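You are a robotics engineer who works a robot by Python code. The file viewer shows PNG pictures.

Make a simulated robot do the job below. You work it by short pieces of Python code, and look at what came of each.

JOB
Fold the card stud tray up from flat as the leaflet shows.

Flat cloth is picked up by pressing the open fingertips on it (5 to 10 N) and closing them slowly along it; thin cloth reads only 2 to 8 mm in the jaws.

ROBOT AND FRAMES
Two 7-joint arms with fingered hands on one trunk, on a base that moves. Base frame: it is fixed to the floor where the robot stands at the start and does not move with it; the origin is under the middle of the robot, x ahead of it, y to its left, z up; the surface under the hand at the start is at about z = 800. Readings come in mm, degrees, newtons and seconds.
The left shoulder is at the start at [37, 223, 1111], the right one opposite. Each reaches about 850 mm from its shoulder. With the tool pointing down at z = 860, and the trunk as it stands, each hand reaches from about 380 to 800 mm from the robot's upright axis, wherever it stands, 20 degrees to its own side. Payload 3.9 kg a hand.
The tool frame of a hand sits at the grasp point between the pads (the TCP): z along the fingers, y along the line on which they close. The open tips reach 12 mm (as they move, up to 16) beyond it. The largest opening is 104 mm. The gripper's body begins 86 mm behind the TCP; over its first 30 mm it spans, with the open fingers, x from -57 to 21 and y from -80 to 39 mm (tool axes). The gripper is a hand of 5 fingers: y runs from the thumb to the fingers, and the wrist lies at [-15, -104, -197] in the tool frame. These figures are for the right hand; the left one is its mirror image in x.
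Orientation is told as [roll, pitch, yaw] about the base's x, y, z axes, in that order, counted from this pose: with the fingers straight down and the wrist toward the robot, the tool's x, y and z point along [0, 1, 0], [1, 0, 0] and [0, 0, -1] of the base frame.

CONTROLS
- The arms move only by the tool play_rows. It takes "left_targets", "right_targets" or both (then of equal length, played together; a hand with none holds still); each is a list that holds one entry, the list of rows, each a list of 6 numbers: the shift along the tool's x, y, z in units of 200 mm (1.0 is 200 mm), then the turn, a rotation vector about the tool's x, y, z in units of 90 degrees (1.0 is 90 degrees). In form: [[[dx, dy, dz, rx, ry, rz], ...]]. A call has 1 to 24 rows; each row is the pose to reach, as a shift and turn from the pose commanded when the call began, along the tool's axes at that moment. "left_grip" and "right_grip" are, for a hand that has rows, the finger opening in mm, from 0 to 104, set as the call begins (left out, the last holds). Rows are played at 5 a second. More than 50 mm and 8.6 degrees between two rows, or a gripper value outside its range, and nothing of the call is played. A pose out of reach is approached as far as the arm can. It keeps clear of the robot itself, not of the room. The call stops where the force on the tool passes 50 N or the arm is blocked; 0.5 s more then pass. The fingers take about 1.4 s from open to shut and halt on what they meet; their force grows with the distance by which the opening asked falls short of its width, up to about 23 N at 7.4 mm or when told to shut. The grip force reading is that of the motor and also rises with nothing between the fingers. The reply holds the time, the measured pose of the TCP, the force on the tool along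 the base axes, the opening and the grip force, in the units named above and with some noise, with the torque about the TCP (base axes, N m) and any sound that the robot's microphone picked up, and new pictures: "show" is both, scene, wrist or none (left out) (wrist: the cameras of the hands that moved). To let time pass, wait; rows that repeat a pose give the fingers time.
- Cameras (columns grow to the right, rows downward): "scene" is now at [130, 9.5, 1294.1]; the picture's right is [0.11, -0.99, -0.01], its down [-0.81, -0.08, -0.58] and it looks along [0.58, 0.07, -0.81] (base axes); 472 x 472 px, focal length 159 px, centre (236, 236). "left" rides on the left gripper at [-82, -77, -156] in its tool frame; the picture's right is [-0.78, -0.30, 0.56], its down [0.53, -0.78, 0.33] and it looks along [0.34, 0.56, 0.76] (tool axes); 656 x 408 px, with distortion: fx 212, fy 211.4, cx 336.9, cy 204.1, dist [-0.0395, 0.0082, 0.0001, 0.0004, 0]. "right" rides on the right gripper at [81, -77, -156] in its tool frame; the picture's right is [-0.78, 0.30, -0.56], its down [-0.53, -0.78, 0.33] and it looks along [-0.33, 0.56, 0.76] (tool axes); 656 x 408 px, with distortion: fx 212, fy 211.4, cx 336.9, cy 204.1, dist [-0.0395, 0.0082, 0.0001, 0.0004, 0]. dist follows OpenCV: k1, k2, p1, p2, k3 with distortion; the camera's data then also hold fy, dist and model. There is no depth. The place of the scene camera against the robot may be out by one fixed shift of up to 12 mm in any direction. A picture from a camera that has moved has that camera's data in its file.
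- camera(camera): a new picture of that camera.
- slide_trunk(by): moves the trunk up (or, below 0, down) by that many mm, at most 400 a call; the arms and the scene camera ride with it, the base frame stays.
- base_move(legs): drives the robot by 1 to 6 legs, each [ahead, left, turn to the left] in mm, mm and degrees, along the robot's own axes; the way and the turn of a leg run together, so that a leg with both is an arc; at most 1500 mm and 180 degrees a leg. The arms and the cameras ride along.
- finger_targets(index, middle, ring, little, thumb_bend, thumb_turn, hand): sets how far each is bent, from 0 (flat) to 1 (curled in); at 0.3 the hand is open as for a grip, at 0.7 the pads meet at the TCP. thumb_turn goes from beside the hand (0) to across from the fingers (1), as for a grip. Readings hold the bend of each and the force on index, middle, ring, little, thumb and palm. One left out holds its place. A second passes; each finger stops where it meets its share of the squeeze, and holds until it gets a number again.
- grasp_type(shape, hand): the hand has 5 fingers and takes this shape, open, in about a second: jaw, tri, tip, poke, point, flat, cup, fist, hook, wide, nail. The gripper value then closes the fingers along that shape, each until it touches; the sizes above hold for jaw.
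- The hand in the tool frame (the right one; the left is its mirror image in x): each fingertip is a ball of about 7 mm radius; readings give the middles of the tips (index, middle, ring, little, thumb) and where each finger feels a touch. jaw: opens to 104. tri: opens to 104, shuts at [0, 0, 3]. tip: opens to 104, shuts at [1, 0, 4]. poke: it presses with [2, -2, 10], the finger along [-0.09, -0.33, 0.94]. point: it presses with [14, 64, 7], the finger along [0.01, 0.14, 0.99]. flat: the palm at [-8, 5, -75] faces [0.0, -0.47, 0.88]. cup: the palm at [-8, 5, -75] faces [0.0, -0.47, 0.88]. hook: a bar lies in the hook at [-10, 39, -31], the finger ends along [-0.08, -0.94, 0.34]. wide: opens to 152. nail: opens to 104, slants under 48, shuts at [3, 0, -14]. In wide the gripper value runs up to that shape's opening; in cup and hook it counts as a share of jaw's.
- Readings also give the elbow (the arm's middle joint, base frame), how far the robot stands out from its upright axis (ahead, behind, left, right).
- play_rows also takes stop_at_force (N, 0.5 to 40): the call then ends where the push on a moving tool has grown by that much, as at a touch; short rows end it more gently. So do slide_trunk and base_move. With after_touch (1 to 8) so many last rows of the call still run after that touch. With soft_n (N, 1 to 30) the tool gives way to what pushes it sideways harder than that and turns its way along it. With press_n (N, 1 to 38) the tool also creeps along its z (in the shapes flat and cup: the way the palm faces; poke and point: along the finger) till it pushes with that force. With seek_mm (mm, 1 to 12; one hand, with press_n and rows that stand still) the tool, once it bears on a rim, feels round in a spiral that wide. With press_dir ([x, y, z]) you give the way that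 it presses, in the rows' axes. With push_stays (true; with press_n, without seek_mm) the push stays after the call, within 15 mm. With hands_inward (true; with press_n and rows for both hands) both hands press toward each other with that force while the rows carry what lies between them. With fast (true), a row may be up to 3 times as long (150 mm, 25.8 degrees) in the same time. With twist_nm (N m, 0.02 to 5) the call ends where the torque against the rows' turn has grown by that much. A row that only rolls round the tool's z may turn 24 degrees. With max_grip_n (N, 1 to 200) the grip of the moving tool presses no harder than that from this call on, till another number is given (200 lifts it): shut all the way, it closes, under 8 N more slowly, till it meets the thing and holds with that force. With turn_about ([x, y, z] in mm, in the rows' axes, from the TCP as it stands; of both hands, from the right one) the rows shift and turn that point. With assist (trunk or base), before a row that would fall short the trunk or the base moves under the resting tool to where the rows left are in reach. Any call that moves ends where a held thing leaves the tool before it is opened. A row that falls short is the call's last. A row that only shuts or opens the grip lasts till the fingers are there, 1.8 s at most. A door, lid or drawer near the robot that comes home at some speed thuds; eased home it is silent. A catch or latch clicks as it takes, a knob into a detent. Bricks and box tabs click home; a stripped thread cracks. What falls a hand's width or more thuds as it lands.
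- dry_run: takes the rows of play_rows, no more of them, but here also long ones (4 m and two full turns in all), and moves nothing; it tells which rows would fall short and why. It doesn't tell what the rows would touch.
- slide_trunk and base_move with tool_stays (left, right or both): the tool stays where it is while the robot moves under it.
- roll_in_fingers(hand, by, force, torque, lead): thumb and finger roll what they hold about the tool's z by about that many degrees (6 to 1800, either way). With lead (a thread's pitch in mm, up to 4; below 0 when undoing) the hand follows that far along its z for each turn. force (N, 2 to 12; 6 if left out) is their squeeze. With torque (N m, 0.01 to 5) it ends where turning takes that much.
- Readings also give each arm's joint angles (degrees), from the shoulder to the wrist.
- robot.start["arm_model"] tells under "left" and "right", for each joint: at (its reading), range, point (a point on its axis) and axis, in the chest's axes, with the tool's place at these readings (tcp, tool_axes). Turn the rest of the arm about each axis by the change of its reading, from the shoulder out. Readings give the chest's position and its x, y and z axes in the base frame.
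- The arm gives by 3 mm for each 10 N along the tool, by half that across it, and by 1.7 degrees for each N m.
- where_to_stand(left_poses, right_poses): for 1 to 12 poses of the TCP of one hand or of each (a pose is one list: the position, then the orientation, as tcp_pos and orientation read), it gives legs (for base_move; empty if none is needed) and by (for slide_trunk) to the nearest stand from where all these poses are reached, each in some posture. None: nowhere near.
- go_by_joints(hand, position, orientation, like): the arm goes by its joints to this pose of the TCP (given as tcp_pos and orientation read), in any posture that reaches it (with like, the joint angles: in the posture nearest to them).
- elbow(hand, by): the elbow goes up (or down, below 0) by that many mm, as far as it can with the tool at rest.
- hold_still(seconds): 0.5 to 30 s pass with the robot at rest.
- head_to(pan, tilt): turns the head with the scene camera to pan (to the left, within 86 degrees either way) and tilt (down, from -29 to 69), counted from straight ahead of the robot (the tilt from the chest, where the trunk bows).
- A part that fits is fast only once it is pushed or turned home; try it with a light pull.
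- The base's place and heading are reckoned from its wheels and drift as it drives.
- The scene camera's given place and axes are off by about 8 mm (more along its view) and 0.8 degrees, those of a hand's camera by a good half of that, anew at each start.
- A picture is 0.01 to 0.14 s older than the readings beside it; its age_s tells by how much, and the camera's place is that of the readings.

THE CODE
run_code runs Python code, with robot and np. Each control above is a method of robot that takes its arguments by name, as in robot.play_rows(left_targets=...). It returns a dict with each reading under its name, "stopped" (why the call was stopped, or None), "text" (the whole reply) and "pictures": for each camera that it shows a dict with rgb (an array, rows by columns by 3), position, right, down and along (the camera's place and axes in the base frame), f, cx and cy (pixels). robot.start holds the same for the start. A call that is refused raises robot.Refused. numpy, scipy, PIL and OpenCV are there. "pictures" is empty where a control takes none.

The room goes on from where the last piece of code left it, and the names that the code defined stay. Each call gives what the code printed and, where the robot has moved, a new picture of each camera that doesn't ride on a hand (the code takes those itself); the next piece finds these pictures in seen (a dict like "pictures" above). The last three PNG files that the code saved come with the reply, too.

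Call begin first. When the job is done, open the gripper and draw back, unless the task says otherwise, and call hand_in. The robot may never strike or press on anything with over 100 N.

Request:
begin()

```text
The code runs in /workdir/runs/start0.
clock: 0.0
left_tcp_pos: [539.7, 205.6, 1026.2]
left_orientation: [0.0, 0.2, 0.0]
left_contact_force: [-0.4, 0.1, 0.5]
left_ft_torque: [0.01, 0.04, 0.03]
left_opening: 103.4
left_grasp_force: 0.1
left_shape: jaw
left_bend: [0.3, 0.3, 0.3, 0.3, 0.3, 0.97]
left_finger forces: [0.0, 0.0, 0.0, 0.0, 0.0, 0.0]
left_fingertips: [[-5.2, 58.0, 2.4], [10.9, 58.2, 4.0], [28.2, 60.3, 0.2], [43.1, 57.6, -19.5], [-0.2, -59.2, 2.6]]
left_joint angles: [67.3, 26.5, -25.0, 106.1, 36.9, -115.3, 32.6]
left_elbow: [308.9, 361.2, 988.2]
right_tcp_pos: [559.5, -284.1, 1115.0]
right_orientation: [0.0, 0.1, 0.0]
right_contact_force: [0.3, -0.1, 0.1]
right_ft_torque: [-0.01, 0.0, -0.01]
right_opening: 103.4
right_grasp_force: 0.0
right_shape: jaw
right_bend: [0.3, 0.3, 0.3, 0.3, 0.3, 0.97]
right_finger forces: [0.0, 0.1, 0.1, 0.0, 0.1, 0.0]
right_fingertips: [[5.5, 58.0, 2.4], [-11.1, 59.0, 4.3], [-27.6, 58.9, -0.3], [-43.2, 57.0, -19.8], [-0.7, -59.2, 2.1]]
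right_joint angles: [96.4, 47.5, -52.7, 91.7, -113.5, 99.0, -145.5]
right_elbow: [273.9, -451.3, 1124.1]
trunk travel left (down, up): [-230.0, 162.0]
robot x, y, heading: [-0.8, 0.1, -0.3]
stands out: [635.0, 402.0, 436.0, 534.0]
chest position: [0.2, -0.5, 1114.3]
chest axes: [[0.9953, 0.0001, -0.0966], [0.0, 1.0, 0.0005], [0.0966, -0.0005, 0.9953]]
head pan, tilt: [6.3, 48.8]
at 0 s; pictures: scene
```

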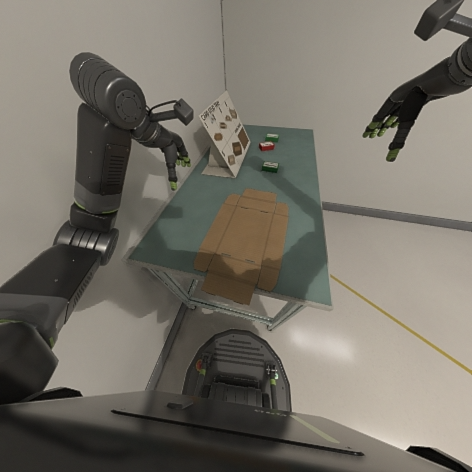

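```python
from PIL import Image
import json
print(robot.start.keys())
print(robot.start['arm_model'])
def save(p,name,scale=1):
    im=Image.fromarray(np.asarray(p['rgb']).astype(np.uint8))
    if scale!=1: im=im.resize((int(im.width*scale),int(im.height*scale)),Image.LANCZOS)
    im.save(name)
for c in ['scene','left','right']:
    r=robot.camera(camera=c)
    p=r['pictures'][c]
    print({k:v for k,v in p.items() if k!='rgb'})
    save(p,c+'.png',2)
print(r['text'])
```

```text
dict_keys(['stopped', 'text', 'clock', 'left_tcp_pos', 'left_orientation', 'left_contact_force', 'left_ft_torque', 'left_opening', 'left_grasp_force', 'left_shape', 'left_bend', 'left_finger forces', 'left_fingertips', 'left_joint angles', 'left_elbow', 'right_tcp_pos', 'right_orientation', 'right_contact_force', 'right_ft_torque', 'right_opening', 'right_grasp_force', 'right_shape', 'right_bend', 'right_finger forces', 'right_fingertips', 'right_joint angles', 'right_elbow', 'trunk travel left (down, up)', 'robot x, y, heading', 'stands out', 'chest position', 'chest axes', 'head pan, tilt', 'pictures', 'arm_model'])
{'left': {'at': [67.3, 26.45, -24.98, 106.12, 36.93, -115.31, 32.58], 'range': [[-66.0, 170.0], [-23.0, 147.0], [-147.0, 147.0], [2.0, 144.0], [-164.0, 164.0], [-115.0, 115.0], [-172.0, 172.0]], 'point': [[37.7, 154.1, 0.4], [37.7, 223.6, 0.4], [119.0, 267.4, -33.4], [319.0, 361.9, -97.0], [364.1, 321.3, -19.1], [419.9, 221.3, 151.7], [457.2, 221.3, 111.2]], 'axis': [[0.0, -1.0, 0.0005], [0.384, 0.0004, 0.9233], [-0.8267, -0.4453, 0.344], [0.2107, -0.8119, -0.5445], [-0.2718, 0.4864, -0.8304], [-0.3959, -0.843, -0.3642], [-0.6768, -0.0003, 0.7362]], 'slides': [False, False, False, False, False, False, False], 'tcp': [543.1, 206.3, -34.4], 'tool_axes': [[-0.0006, 1.0, -0.0002], [0.9952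, 0.0007, 0.0975], [0.0975, -0.0001, -0.9952]]}, 'right': {'at': [96.41, 47.46, -52.72, 91.71, -113.46, 99.0, -145.49], 'range': [[-66.0, 170.0], [-23.0, 147.0], [-147.0, 147.0], [2.0, 144.0], [-164.0, 164.0], [-115.0, 115.0], [-172.0, 172.0]], 'point': [[37.7, -153.0, 0.5], [37.7, -222.5, 0.6], [103.7, -294.9, 8.2], [268.0, -453.1, 39.2], [329.5, -413.3, 105.6], [431.0, -298.2, 242.4], [468.2, -298.2, 201.9]], 'axis': [[0.0, -1.0, 0.0005], [0.1136, -0.0005, -0.9935], [0.6717, -0.7368, 0.0771], [-0.5337, -0.4091, 0.7401], [0.4935, 0.56, 0.6654], [-0.4175, 0.8237, -0.3837], [0.6764, -0.0003, -0.7365]], 'slides': [False, False, False, False, False, False, False], 'tcp': [554.1, -283.2, 56.2], 'tool_axes': [[-0.0002, 1.0, -0.0005], [0.9953, 0.0002, 0.0969], [0.0969, -0.0005, -0.9953]]}}
{'position': array([ 130. ,    9.5, 1294.1]), 'right': array([ 0.109 , -0.994 , -0.0111]), 'down': array([-0.8085, -0.0822, -0.5827]), 'along': array([ 0.5783,  0.0725, -0.8126]), 'f': 158.8, 'cx': 236.0, 'cy': 236.0, 'age_s': 0.042}
{'position': array([ 463.4,  124.8, 1182. ]), 'right': array([-0.2962, -0.7768, -0.5558]), 'down': array([-0.7769,  0.5344, -0.333 ]), 'along': array([ 0.5557,  0.3331, -0.7618]), 'f': 212.0, 'cx': 336.9, 'cy': 204.1, 'fy': 211.4, 'dist': array([-0.0395,  0.0082,  0.0001,  0.0004,  0.    ]), 'model': 'radial', 'age_s': 0.023}
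{'position': array([ 481.2, -203.5, 1270.3]), 'right': array([ 0.2966, -0.7757,  0.5571]), 'down': array([-0.777 , -0.5351, -0.3315]), 'along': array([ 0.5552, -0.3345, -0.7615]), 'f': 212.0, 'cx': 336.9, 'cy': 204.1, 'fy': 211.4, 'dist': array([-0.0395,  0.0082,  0.0001,  0.0004,  0.    ]), 'model': 'radial', 'age_s': 0.037}
taken
at 0 s; pictures: scene.png, left.png, right.png
```

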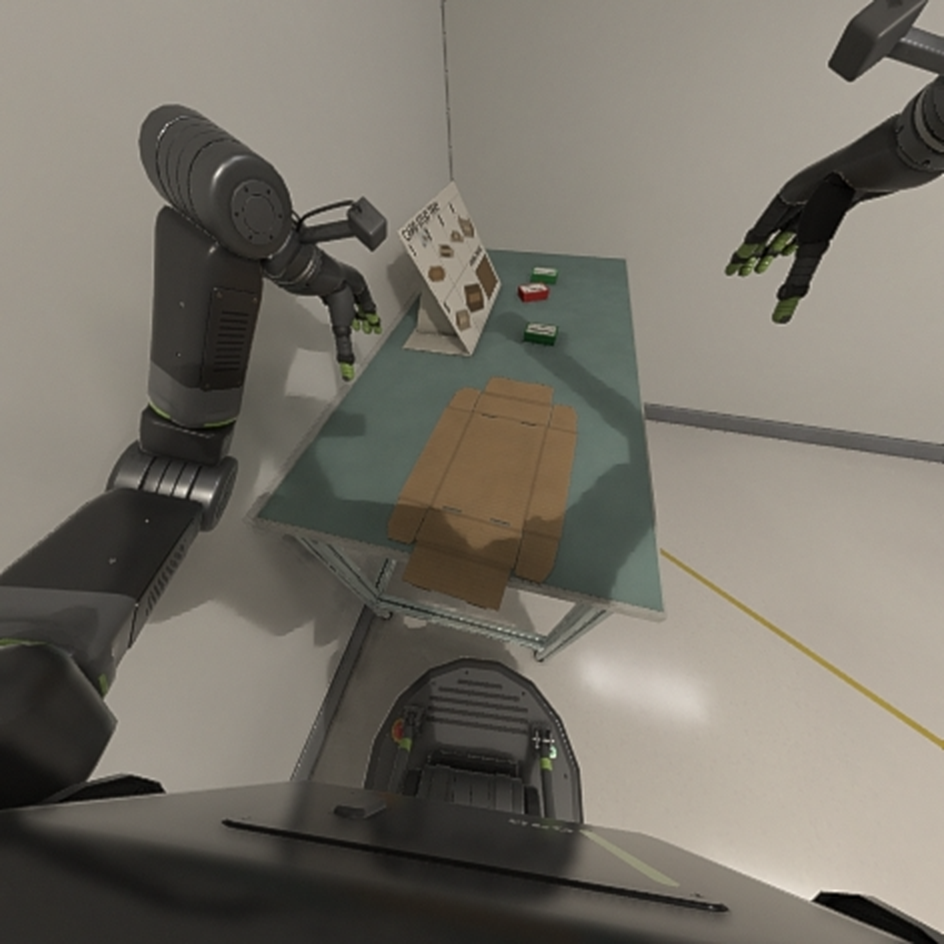

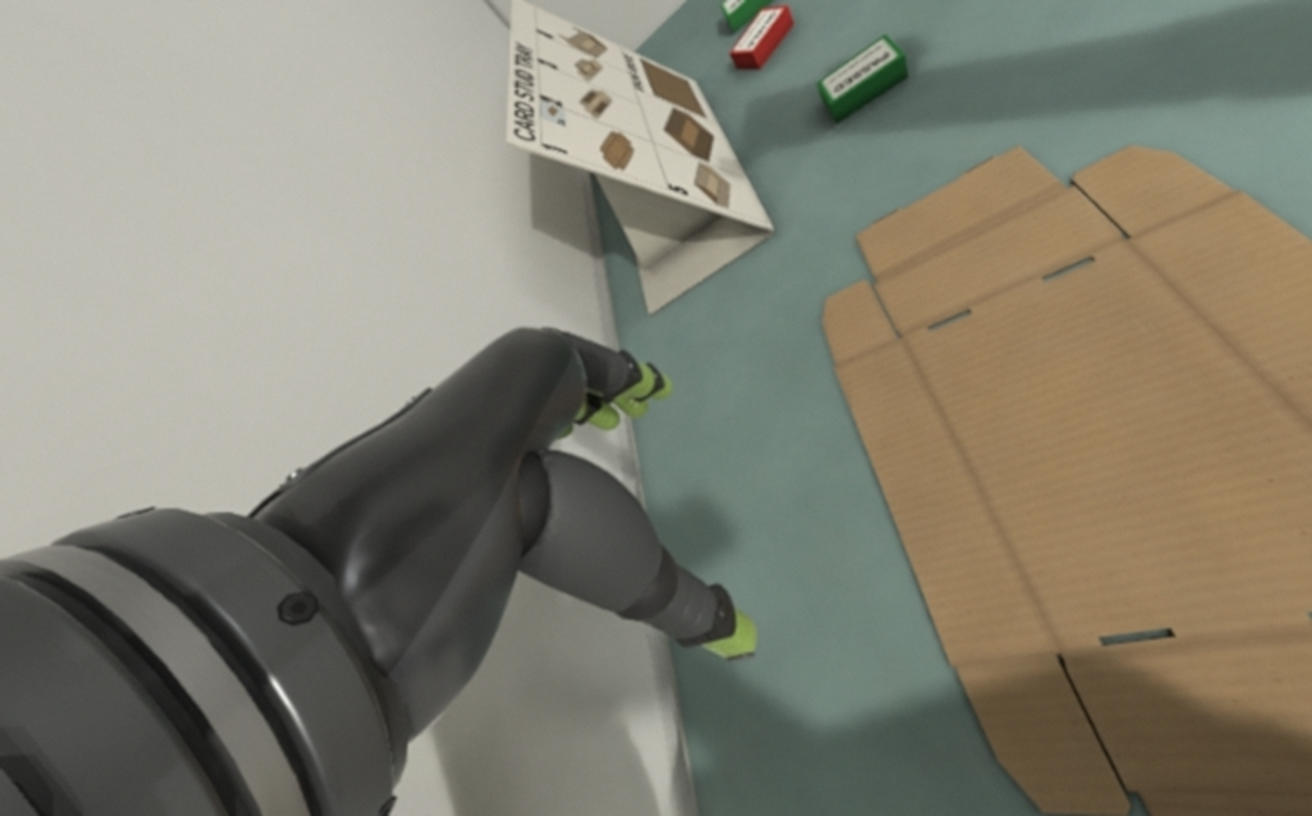

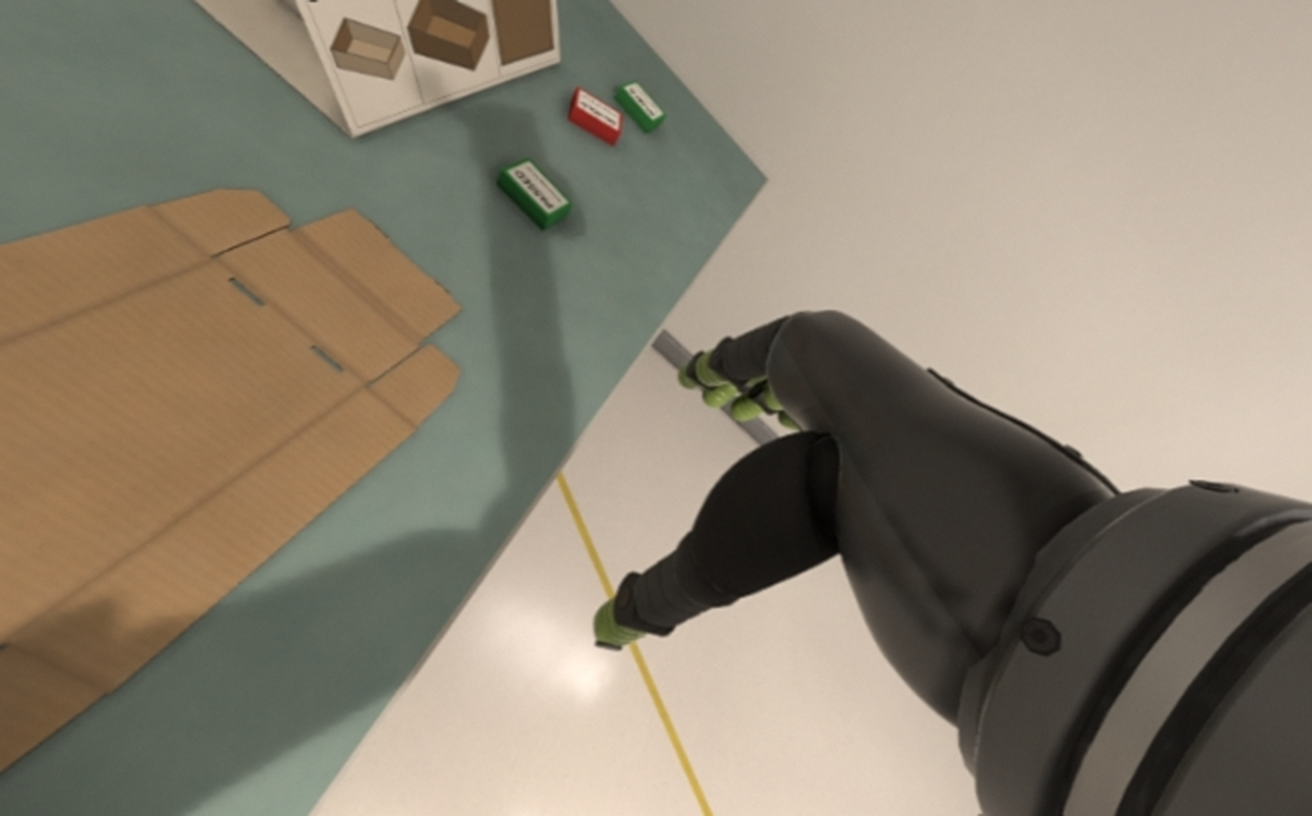

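```python
import cv2
from scipy.spatial.transform import Rotation as Rot, Slerp
np.set_printoptions(precision=1,suppress=True,linewidth=160)
R0=np.array([[0,1,0],[1,0,0],[0,0,-1.]]).T
def ori2R(o): return Rot.from_euler('xyz',o,degrees=True).as_matrix()@R0
def R2ori(R): return Rot.from_matrix(R@R0.T).as_euler('xyz',degrees=True)
def Kd(p):
    K=np.array([[p['f'],0,p['cx']],[0,p.get('fy',p['f']),p['cy']],[0,0,1.]])
    return K,np.array(p.get('dist',np.zeros(5)),float)
def camR(p):
    M=np.array([p['right'],p['down'],p['along']],float).T
    U,S,V=np.linalg.svd(M); return U@V
def ray(p,u,v):
    K,d=Kd(p)
    x=cv2.undistortPointsIter(np.array([[[u,v]]],float),K,d,None,None,(3,50,1e-8))[0,0]
    r=camR(p)@np.array([x[0],x[1],1.]); return r/np.linalg.norm(r)
def onz(p,u,v,z=800,s=1):
    r=ray(p,(u+.5)/s-.5,(v+.5)/s-.5); o=np.array(p['position'],float); return o+r*(z-o[2])/r[2]
def proj(p,P):
    P=np.atleast_2d(np.array(P,float)); K,d=Kd(p)
    X=(P-np.array(p['position']))@camR(p)
    x=X[:,0]/X[:,2]; y=X[:,1]/X[:,2]; r2=x*x+y*y
    f=1+d[0]*r2+d[1]*r2*r2
    xd=x*f+2*d[2]*x*y+d[3]*(r2+2*x*x); yd=y*f+d[2]*(r2+2*y*y)+2*d[3]*x*y
    uv=np.stack([K[0,0]*xd+K[0,2],K[1,1]*yd+K[1,2]],1); uv[X[:,2]<=1]=-1e4
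    return uv
def tri(obs):
    A=np.zeros((3,3));b=np.zeros(3)
    for p,u,v in obs:
        r=ray(p,u,v);M=np.eye(3)-np.outer(r,r);A+=M;b+=M@np.array(p['position'])
    return np.linalg.solve(A,b)
def ortho(p,x0,x1,y0,y1,z=800,s=1.5,grid=50):
    # top view: up=+x, left=+y
    xs=np.arange(x1,x0,-1/s); ys=np.arange(y1,y0,-1/s)
    X,Y=np.meshgrid(xs,ys,indexing='ij')
    uv=proj(p,np.stack([X.ravel(),Y.ravel(),np.full(X.size,z)],1)).astype(np.float32)
    im=cv2.remap(np.asarray(p['rgb']).astype(np.uint8),uv[:,0].reshape(X.shape),uv[:,1].reshape(X.shape),cv2.INTER_CUBIC)
    im=np.ascontiguousarray(im)
    if grid:
        for x in np.arange(np.ceil(x0/grid)*grid,x1,grid):
            r=int(round((x1-x)*s)); cv2.line(im,(0,r),(8,r),(255,255,0),1); cv2.putText(im,str(int(x)),(10,r+4),0,0.4,(255,255,0),1)
            for y in np.arange(np.ceil(y0/grid)*grid,y1,grid):
                c=int(round((y1-y)*s)); cv2.drawMarker(im,(c,r),(255,255,0),0,5,1)
        for y in np.arange(np.ceil(y0/grid)*grid,y1,grid):
            c=int(round((y1-y)*s)); cv2.putText(im,str(int(y)),(c-12,12),0,0.4,(255,255,0),1)
    return im
def sv(im,name): Image.fromarray(im).save(name)
P0={c:robot.camera(camera=c)['pictures'][c] for c in ['scene','left','right']}
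ims=[ortho(P0[c],200,1300,-400,400,s=0.8,grid=100) for c in ['left','scene','right']]
sv(np.hstack(ims),'o.png')
print(tri([(P0['left'],773/2,231/2),(P0['right'],354/2,136/2)]))
print(tri([(P0['left'],1020/2,147/2),(P0['right'],461/2,309/2)]))
print(tri([(P0['left'],858/2,238/2),(P0['right'],354/2,209/2)]))
print(tri([(P0['left'],1129/2,237/2),(P0['right'],368/2,384/2)]))
print(tri([(P0['left'],505/2,141/2),(P0['scene'],399/2,229/2)]))
```

```text
[870.1  88.  812.4]
[ 756.7 -115.9  813.8]
[786.8  28.3 810.9]
[628.8 -98.7 816.8]
[ 687.7  182.7 1120.8]
at 0 s; pictures: o.png
```

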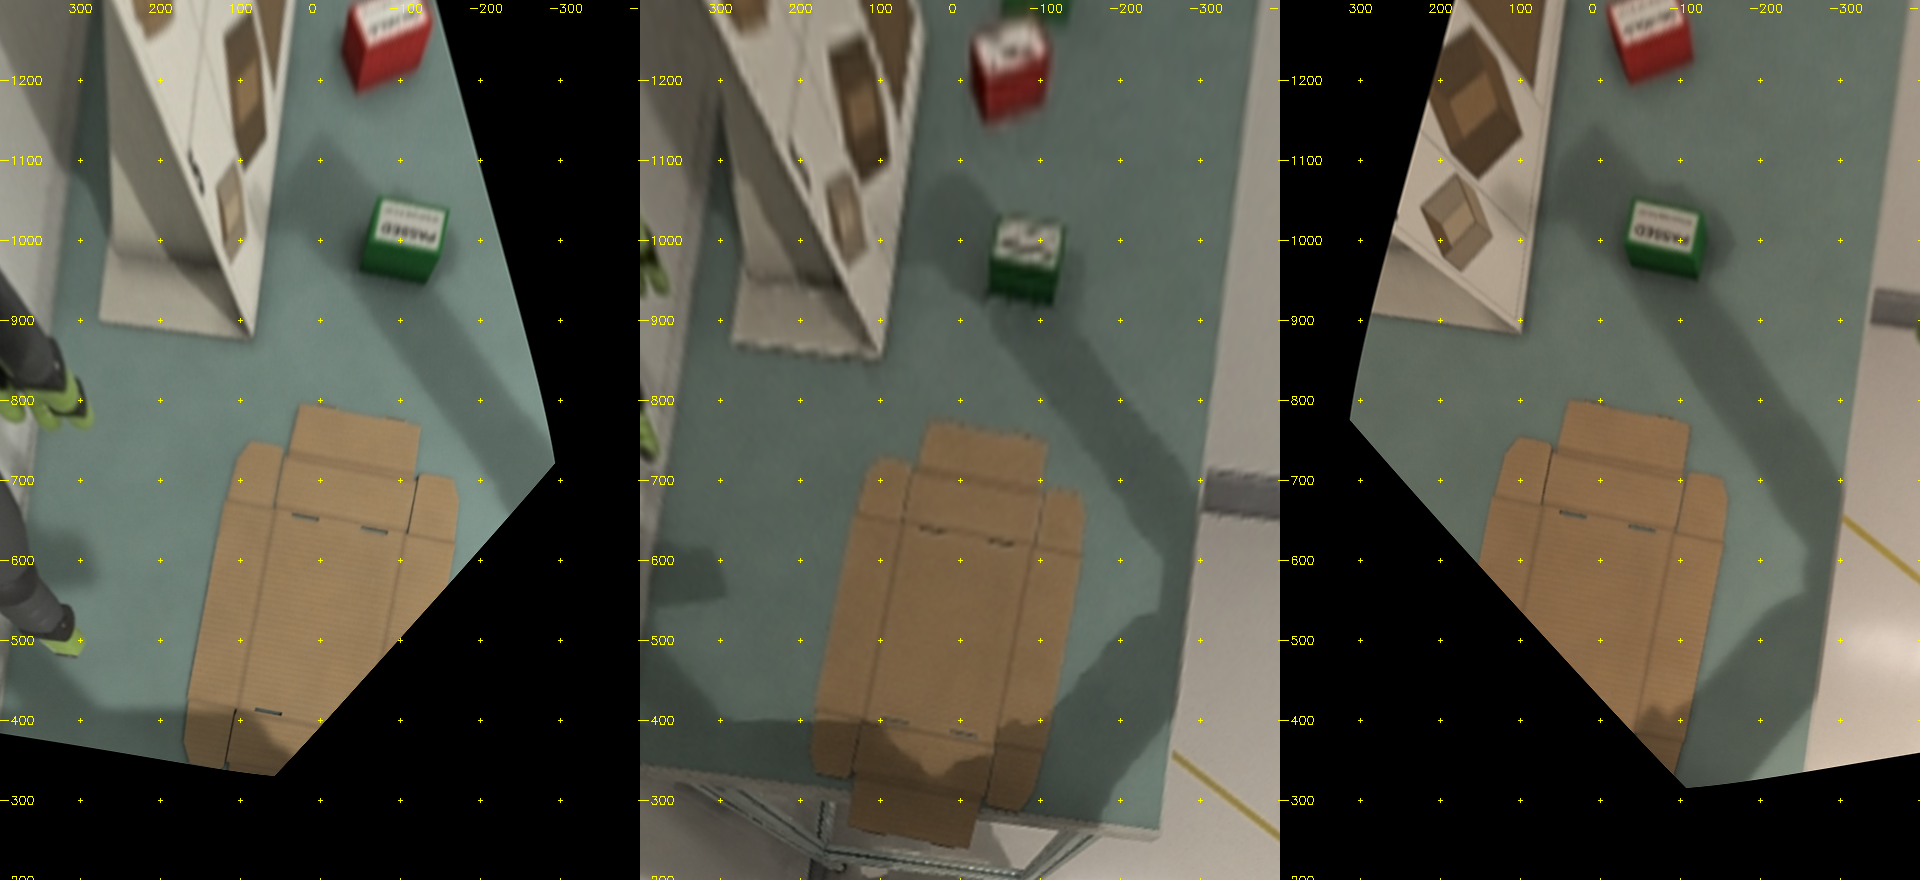

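```python
S={'r':robot.start}
def upd(r):
    S['r']={**S['r'],**{k:v for k,v in r.items()}}; return r
def pose(h):
    r=S['r']; return np.array(r[h+'_tcp_pos'],float),ori2R(r[h+'_orientation'])
def rowof(p0,Ra,p,R):
    return list(Ra.T@(np.array(p)-p0)/200)+list(Rot.from_matrix(Ra.T@R).as_rotvec(degrees=True)/90)
def interp(p0,Ra,p1,Rb,step=40,ang=7.5,n=None):
    d=np.linalg.norm(np.array(p1)-p0); rv=Rot.from_matrix(Ra.T@Rb).as_rotvec(); a=np.degrees(np.linalg.norm(rv))
    if n is None: n=max(1,int(np.ceil(max(d/step,a/ang))))
    return [(p0+(np.array(p1)-p0)*k/n,Ra@Rot.from_rotvec(rv*k/n).as_matrix()) for k in range(1,n+1)]
def dry(h,poses):
    p0,Ra=pose(h)
    r=robot.dry_run(**{h+'_targets':[[rowof(p0,Ra,p,R) for p,R in poses]]}); return r['text']
def brief(r=None,hs=('left','right')):
    r=r or S['r']
    print('t',r.get('clock'),'stopped',r.get('stopped'))
    for h in hs:
        if h+'_tcp_pos' in r: print(' ',h,r[h+'_tcp_pos'],r[h+'_orientation'],'F',r[h+'_contact_force'],'open',r[h+'_opening'],'ff',r[h+'_finger forces'],'J',np.round(r[h+'_joint angles']))
Rt=Rot.from_euler('z',50,degrees=True).as_matrix()@Rot.from_euler('y',-25,degrees=True).as_matrix()@R0
print(R2ori(Rt), Rt@[-0.33,0.56,0.76], Rt@[81,-77,-156])
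print(dry('right',interp(*pose('right'),[800,-130,1030],Rt)))
```

```text
[  0. -25.  50.] [ 0.8  0.4 -0.5] [-149.3  -51.9  108.8]
right hand would fall short: row 5, 6, 7, 8 (row 5: joint 7 at its end (1 is at the shoulder); short by 39.0 mm and 7.0 degrees; no clear posture reaches the last pose from here; it does with the base 100.0 mm ahead and 0.0 to the left; it does with the tool turned by [-17.0, -21.0, -13.0] degrees about the base axes; with assist the robot looks for a place from which the rows are in reach)
right fingertips at the last pose, as now bent (base frame): [[828.0, -85.0, 1053.0], [842.0, -94.0, 1052.0], [854.0, -107.0, 1056.0], [859.0, -124.0, 1072.0], [764.0, -170.0, 1004.0]]
at 0 s; pictures: scene
```

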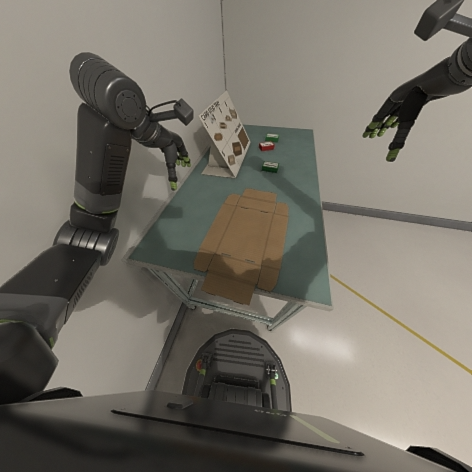

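```python
ims=[]
for pan,tilt in [(70,35),(-40,35),(-85,45),(0,48)]:
    r=upd(robot.head_to(pan=pan,tilt=tilt)); ims.append(np.asarray(r['pictures']['scene']['rgb']).astype(np.uint8))
sv(np.vstack([np.hstack(ims[:2]),np.hstack(ims[2:])]),'o.png')
print(r['text'])
```

```text
clock: 7.5
left_tcp_pos: [539.8, 205.6, 1026.1]
left_orientation: [0.1, 0.2, 0.0]
left_contact_force: [-0.7, 0.1, -0.2]
left_ft_torque: [0.02, 0.01, -0.02]
left_opening: 103.4
left_grasp_force: 0.1
left_shape: jaw
left_bend: [0.3, 0.3, 0.3, 0.3, 0.3, 0.97]
left_finger forces: [0.0, 0.0, 0.0, 0.0, 0.1, 0.0]
left_fingertips: [[-5.2, 58.0, 2.4], [10.9, 58.2, 4.0], [28.2, 60.3, 0.2], [43.1, 57.6, -19.5], [-0.2, -59.2, 2.6]]
left_joint angles: [67.3, 26.4, -25.0, 106.0, 36.9, -115.3, 32.6]
left_elbow: [307.0, 362.3, 986.8]
right_tcp_pos: [559.6, -283.9, 1114.7]
right_orientation: [0.1, 0.2, 0.0]
right_contact_force: [-0.1, 0.1, 0.3]
right_ft_torque: [-0.01, -0.02, 0.01]
right_opening: 103.4
right_grasp_force: 0.1
right_shape: jaw
right_bend: [0.3, 0.3, 0.3, 0.3, 0.3, 0.97]
right_finger forces: [0.0, 0.1, 0.0, 0.0, 0.0, 0.0]
right_fingertips: [[5.5, 58.0, 2.4], [-11.1, 59.0, 4.3], [-27.6, 58.9, -0.3], [-43.2, 57.0, -19.8], [-0.7, -59.2, 2.1]]
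right_joint angles: [96.4, 47.4, -52.7, 91.7, -113.4, 99.0, -145.5]
right_elbow: [269.0, -451.4, 1126.8]
trunk travel left (down, up): [-230.0, 162.0]
robot x, y, heading: [-0.8, 0.1, -0.3]
stands out: [635.0, 402.0, 436.0, 533.0]
chest position: [0.2, -0.5, 1114.3]
chest axes: [[0.9953, 0.0001, -0.0966], [0.0, 1.0, 0.0005], [0.0966, -0.0005, 0.9953]]
head pan, tilt: [-0.1, 47.9]
at 8 s; pictures: scene, o.png
```

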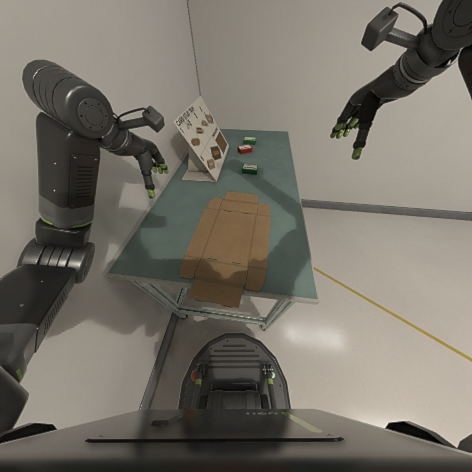

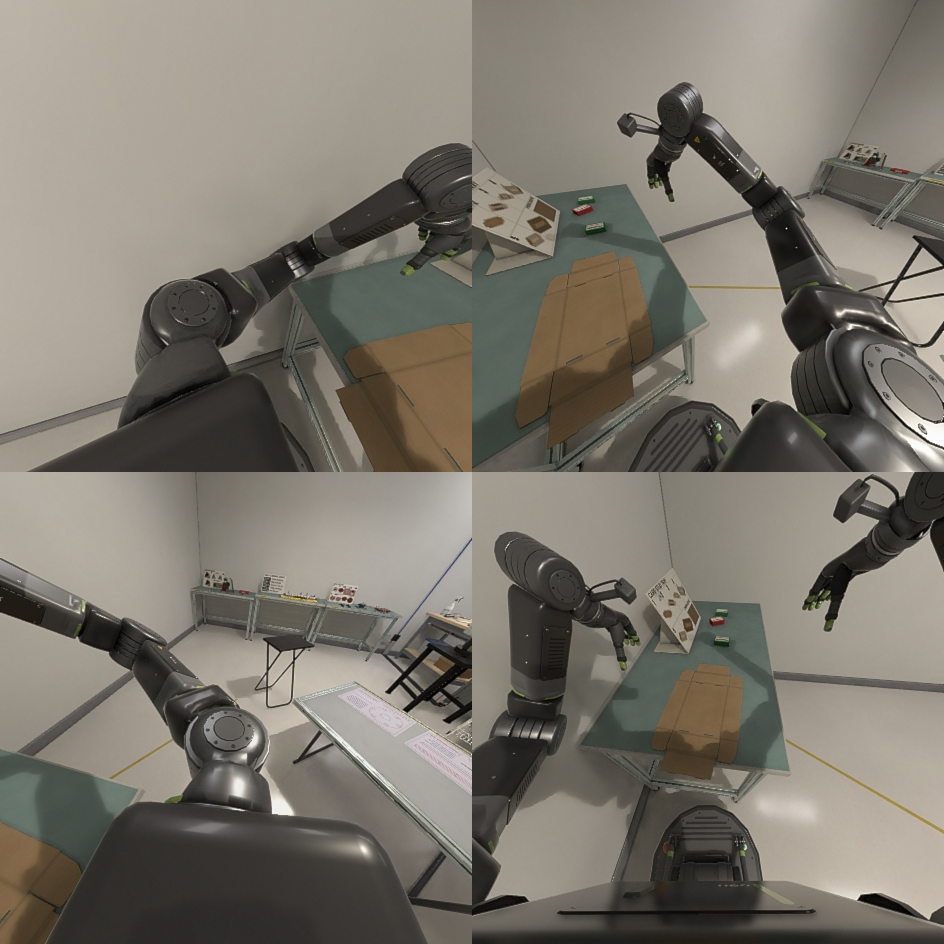

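```python
from scipy.optimize import least_squares
AM=robot.start['arm_model']
def fk_chest(h,q):
    m=AM[h]; R=np.eye(3); t=np.zeros(3); pts=[]
    for i in range(7):
        a=np.array(m['axis'][i]); a=a/np.linalg.norm(a); p=np.array(m['point'][i])
        pts.append(R@p+t)
        Ri=Rot.from_rotvec(a*np.radians(q[i]-m['at'][i])).as_matrix()
        t=t+R@(p-Ri@p); R=R@Ri
    return R@np.array(m['tcp'])+t, R@np.array(m['tool_axes']).T, np.array(pts)
def chest():
    return np.array(S['r']['chest position']),np.array(S['r']['chest axes']).T
def fk(h,q,ch=None):
    c,C=ch or chest(); p,R,pts=fk_chest(h,q); return c+C@p,C@R,c+pts@C.T
for h in ['left','right']:
    p,R,pts=fk(h,S['r'][h+'_joint angles']); print(p,R2ori(R),pose(h)[0]); print(pts)
def ik(h,p,R,q0=None,ch=None,w=0.02,margin=3):
    rg=np.array(AM[h]['range']); 
    if q0 is None: q0=np.array(S['r'][h+'_joint angles'])
    lo,hi=rg[:,0]+margin,rg[:,1]-margin
    qs=np.clip(q0,lo+.01,hi-.01)
    def f(q):
        pp,RR,_=fk(h,q,ch)
        return np.concatenate([pp-p,3*Rot.from_matrix(RR@R.T).as_rotvec(degrees=True),w*(q-q0)])
    s=least_squares(f,qs,bounds=(lo,hi),max_nfev=60)
    return s.x,np.linalg.norm(s.fun[:6])
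def camfor(h,p,R):
    if h=='right': o=[81,-77,-156]; ax=[[-0.78,0.30,-0.56],[-0.53,-0.78,0.33],[-0.33,0.56,0.76]]
    else: o=[-82,-77,-156]; ax=[[-0.78,-0.30,0.56],[0.53,-0.78,0.33],[0.34,0.56,0.76]]
    d=dict(P0[h]); d['position']=p+R@o; d['right'],d['down'],d['along']=[R@a for a in np.array(ax)]; return d
LF=np.array([[880,90,800],[1330,30,800],[1330,170,1100],[890,220,1100]])
print(proj(P0['left'],LF)*2, proj(P0['scene'],LF)*2)
```

```text
[ 537.7  205.7 1027.3] [-0.   0.   0.1] [ 539.8  205.6 1026.1]
[[  37.8  153.6 1111.1]
 [  37.8  223.1 1111.2]
 [ 115.4  266.9 1069.7]
 [ 308.4  361.2  987.1]
 [ 361.   320.6 1060.1]
 [ 433.4  220.6 1224.6]
 [ 466.5  220.7 1180.6]]
[ 557.1 -283.  1116.5] [0.  0.  0.1] [ 559.6 -283.9 1114.7]
[[  37.8 -153.5 1111.1]
 [  37.8 -223.  1111.1]
 [ 104.3 -295.3 1112.3]
 [ 271.  -453.4 1127.2]
 [ 338.6 -413.5 1187.3]
 [ 452.7 -298.4 1313.8]
 [ 485.8 -298.3 1269.9]]
[[769.2 231.8]
 [690.3  75.4]
 [494.8 -43. ]
 [481.2  93.7]] [[474.7 349.2]
 [505.6 274. ]
 [462.2 151.8]
 [407.6 203.1]]
at 8 s; pictures: none, as the robot has not moved
```

```python
LF=np.array([[875,90,810],[1330,30,810],[1345,150,1080],[890,210,1080]]); ctr=LF.mean(0)
rg=np.array(AM['right']['range']); q0=np.array(S['r']['right_joint angles'])
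def f(q):
    p,R,pts=fk('right',q); c=camfor('right',p,R)
    return np.concatenate([(proj(c,ctr)[0]-[220,150])*1.0,(c['position']-[900,-220,1130])*0.3,(q-q0)*0.2,[max(0,950-p[2]),max(0,p[1]+60)]])
s=least_squares(f,q0,bounds=(rg[:,0]+6,rg[:,1]-6))
p,R,pts=fk('right',s.x); c=camfor('right',p,R)
print(s.x,p,R2ori(R),c['position'],proj(c,LF),pts)
print(dry('right',interp(*pose('right'),p,R)))
pL,RL=p,R
```

```text
[ 91.2   3.9 -34.9  11.9 -96.4  61.5 -90. ] [ 787.2  -60.5 1030.9] [ 92.8  66.3 -16.8] [ 775.5 -223.9 1130.7] [[345.1 182.4]
 [212.   48. ]
 [ 89.9 116.5]
 [231.9 285. ]] [[  37.8 -153.5 1111.1]
 [  37.8 -223.  1111.1]
 [ 135.6 -229.7 1104. ]
 [ 365.7 -233.8 1103.5]
 [ 464.1 -240.3 1096.7]
 [ 668.5 -229.6 1116.6]
 [ 695.8 -192.  1087.1]]
every row is in reach
right fingertips at the last pose, as now bent (base frame): [[814.0, -66.0, 982.0], [800.0, -60.0, 974.0], [784.0, -59.0, 967.0], [764.0, -72.0, 962.0], [763.0, -52.0, 1086.0]]
at 8 s; pictures: scene
```

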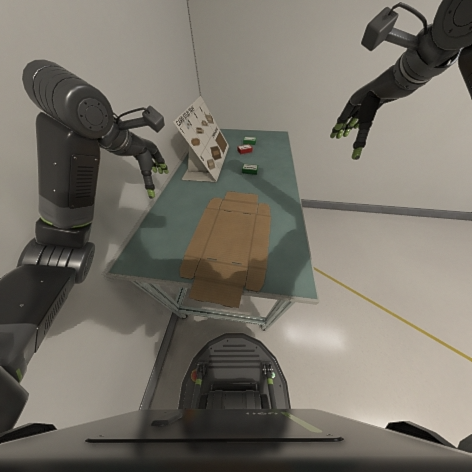

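```python
def play(h,poses,grip=None,base=None,**kw):
    r=None
    for i in range(0,len(poses),24):
        p0,Ra=base if (base is not None and i==0) else (pose(h) if i==0 else poses[i-1])
        a={h+'_targets':[[rowof(p0,Ra,p,R) for p,R in poses[i:i+24]]]}
        if grip is not None: a[h+'_grip']=grip
        r=upd(robot.play_rows(**a,**kw))
        if r['stopped']: break
    return r
def go(h,p,R=None,step=40,ang=7.5,hold=0,**kw):
    p0,Ra=pose(h); R=Ra if R is None else R
    ps=interp(p0,Ra,np.array(p,float),R,step,ang); ps+= [ps[-1]]*hold
    r=play(h,ps,**kw); brief(r,(h,)); return r
def cam(c): return robot.camera(camera=c)['pictures'][c]
r=go('right',pL,RL)
print(r['text'][-300:])
pc=cam('right'); save(pc,'r.png',2.5)
```

```text
t 11.6 stopped None
  right [788.1, -60.0, 1032.7] [92.9, 66.3, -16.7] F [-0.1, -0.6, -0.2] open 103.4 ff [0.0, 0.0, 0.1, 0.0, 0.0, 0.0] J [ 89.   6. -36.  18. -97.  62. -86.]
l's z of: [0.0, -60.0]
trunk travel left (down, up): [-230.0, 162.0]
robot x, y, heading: [-0.8, 0.1, -0.3]
stands out: [828.0, 402.0, 437.0, 311.0]
chest position: [0.7, 0.0, 1113.8]
chest axes: [[0.9952, -0.0001, -0.0975], [0.0, 1.0, -0.0005], [0.0975, 0.0005, 0.9952]]
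head pan, tilt: [-0.1, 47.9]
at 12 s; pictures: scene, r.png
```

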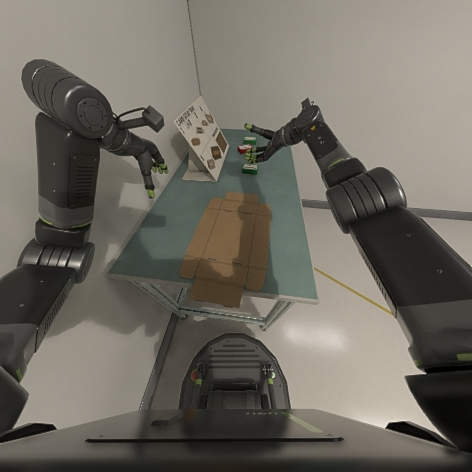

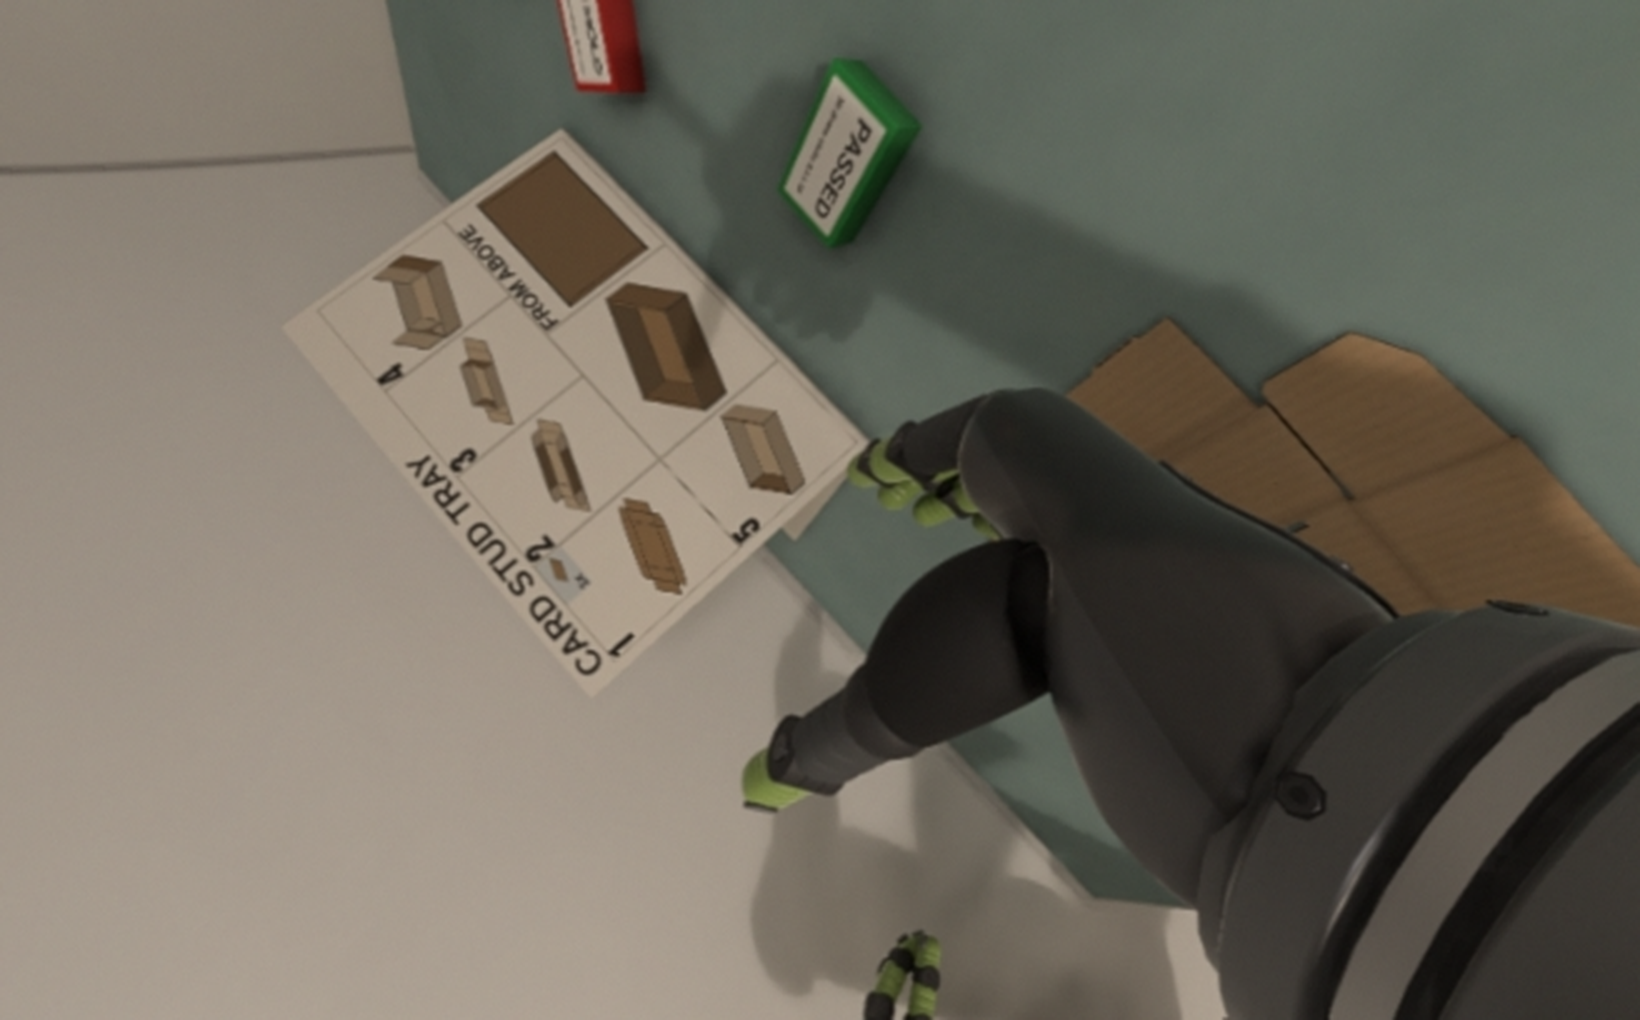

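```python
def avgcam(c,n=5):
    ps=[cam(c) for i in range(n)]; p=dict(ps[-1]); p['rgb']=np.mean([np.asarray(q['rgb'],float) for q in ps],0); return p
pc=avgcam('right',6)
def rect(p,corners,W,H):
    K,d=Kd(p)
    und=cv2.undistortPoints(np.array(corners,float).reshape(-1,1,2),K,d).reshape(-1,2)
    Hm=cv2.getPerspectiveTransform(np.float32([[0,0],[W,0],[W,H],[0,H]]),und.astype(np.float32))
    g=np.stack(np.meshgrid(np.arange(W),np.arange(H)),-1).reshape(-1,1,2).astype(float)
    x=cv2.perspectiveTransform(g,Hm).reshape(-1,2)
    uv=cv2.projectPoints(np.c_[x,np.ones(len(x))],np.zeros(3),np.zeros(3),K,d)[0].reshape(H,W,2).astype(np.float32)
    im=cv2.remap(np.asarray(p['rgb'],np.float32),uv[...,0],uv[...,1],cv2.INTER_LANCZOS4)
    return np.clip(im*1.4,0,255).astype(np.uint8)
sv(rect(pc,np.array([[594,696],[281,327],[562,129],[868,440]])/2.5,1500,1100),'r.png')
```

```text
at 12 s; pictures: r.png
```

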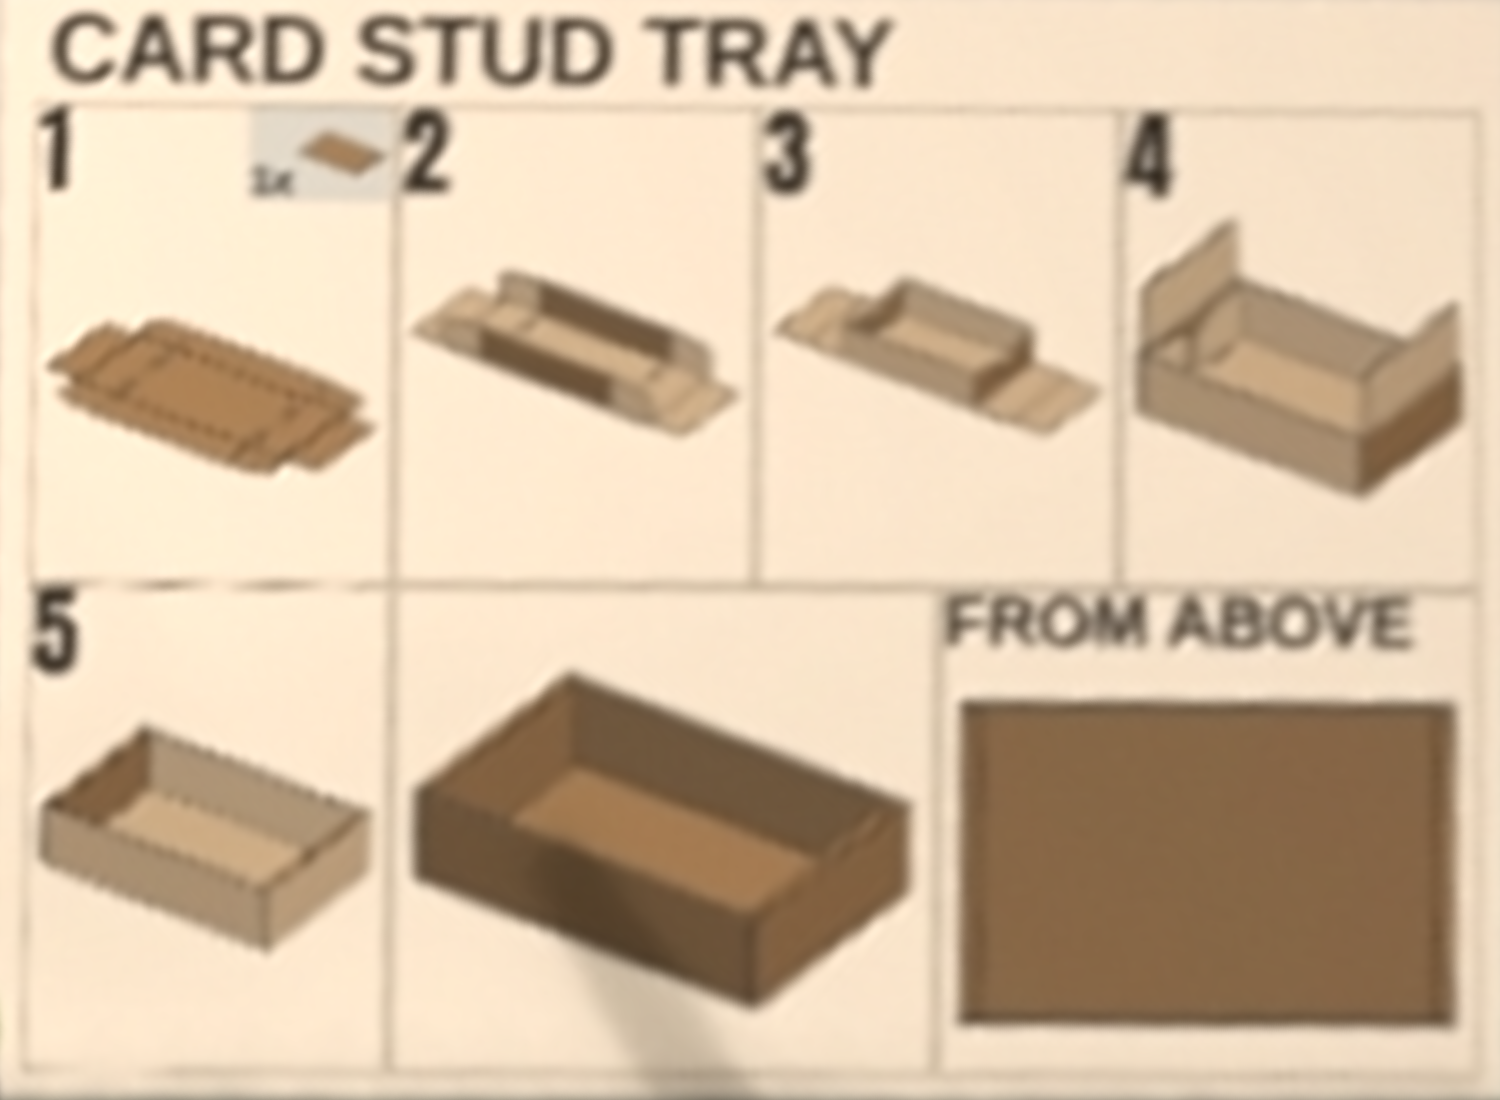

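```python
def Rori(r,p,y): return ori2R([r,p,y])
tgt=np.array([560,-190,1030.]); Rr=Rori(0,0,30)
print(dry('right',interp(*pose('right'),tgt,Rr)))
print(ik('right',tgt,Rr))
c=camfor('right',tgt,Rr); print(proj(c,[[790,30,800],[770,-120,800],[260,130,800],[240,-20,800],[520,0,800]]))
```

```text
every row is in reach
right fingertips at the last pose, as now bent (base frame): [[604.0, -156.0, 1026.0], [614.0, -170.0, 1025.0], [622.0, -185.0, 1029.0], [628.0, -199.0, 1048.0], [506.0, -220.0, 1027.0]]
(array([  86.1,   44. ,  -54.7,   95.1, -105.5,   83.5, -164.4]), np.float64(0.013561508875000069))
[[ 297.3  134.7]
 [ 324.1  190.2]
 [-463.8  141.2]
 [-359.6  363.3]
 [ 179.8  183.5]]
at 12 s; pictures: scene
```

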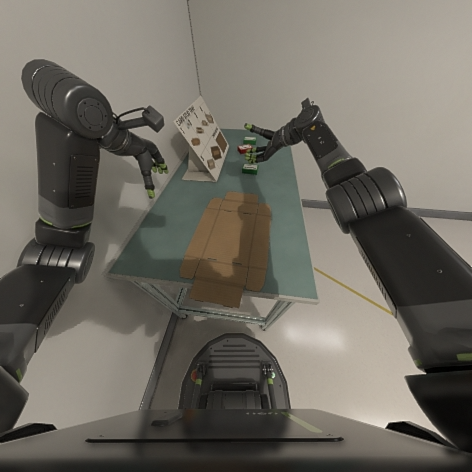

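```python
V=[]
r=go('right',[560,-190,1000],Rori(0,0,20)); V.append(avgcam('right',4))
tgt=np.array([430,-160,960.]); Rr=Rori(0,5,10)
print(dry('right',interp(*pose('right'),tgt,Rr)))
r=go('right',tgt,Rr); V.append(avgcam('right',4))
save(V[0],'a.png',2); save(V[1],'b.png',2)
```

```text
t 16.3 stopped None
  right [557.0, -191.1, 1001.2] [-0.2, 0.1, 19.7] F [0.8, -0.7, 0.0] open 103.4 ff [0.1, 0.0, 0.1, 0.0, 0.0, 0.0] J [  81.   44.  -53.  101. -115.   86. -152.]
every row is in reach
right fingertips at the last pose, as now bent (base frame): [[486.0, -144.0, 950.0], [490.0, -160.0, 949.0], [493.0, -177.0, 953.0], [495.0, -192.0, 972.0], [372.0, -170.0, 961.0]]
t 17.5 stopped None
  right [429.1, -158.5, 957.5] [0.2, 4.7, 10.0] F [0.0, -0.5, -0.2] open 103.6 ff [0.0, 0.1, 0.1, 0.1, 0.0, 0.0] J [  76.   48.  -56.  128. -118.   98. -121.]
at 18 s; pictures: scene, a.png, b.png
```

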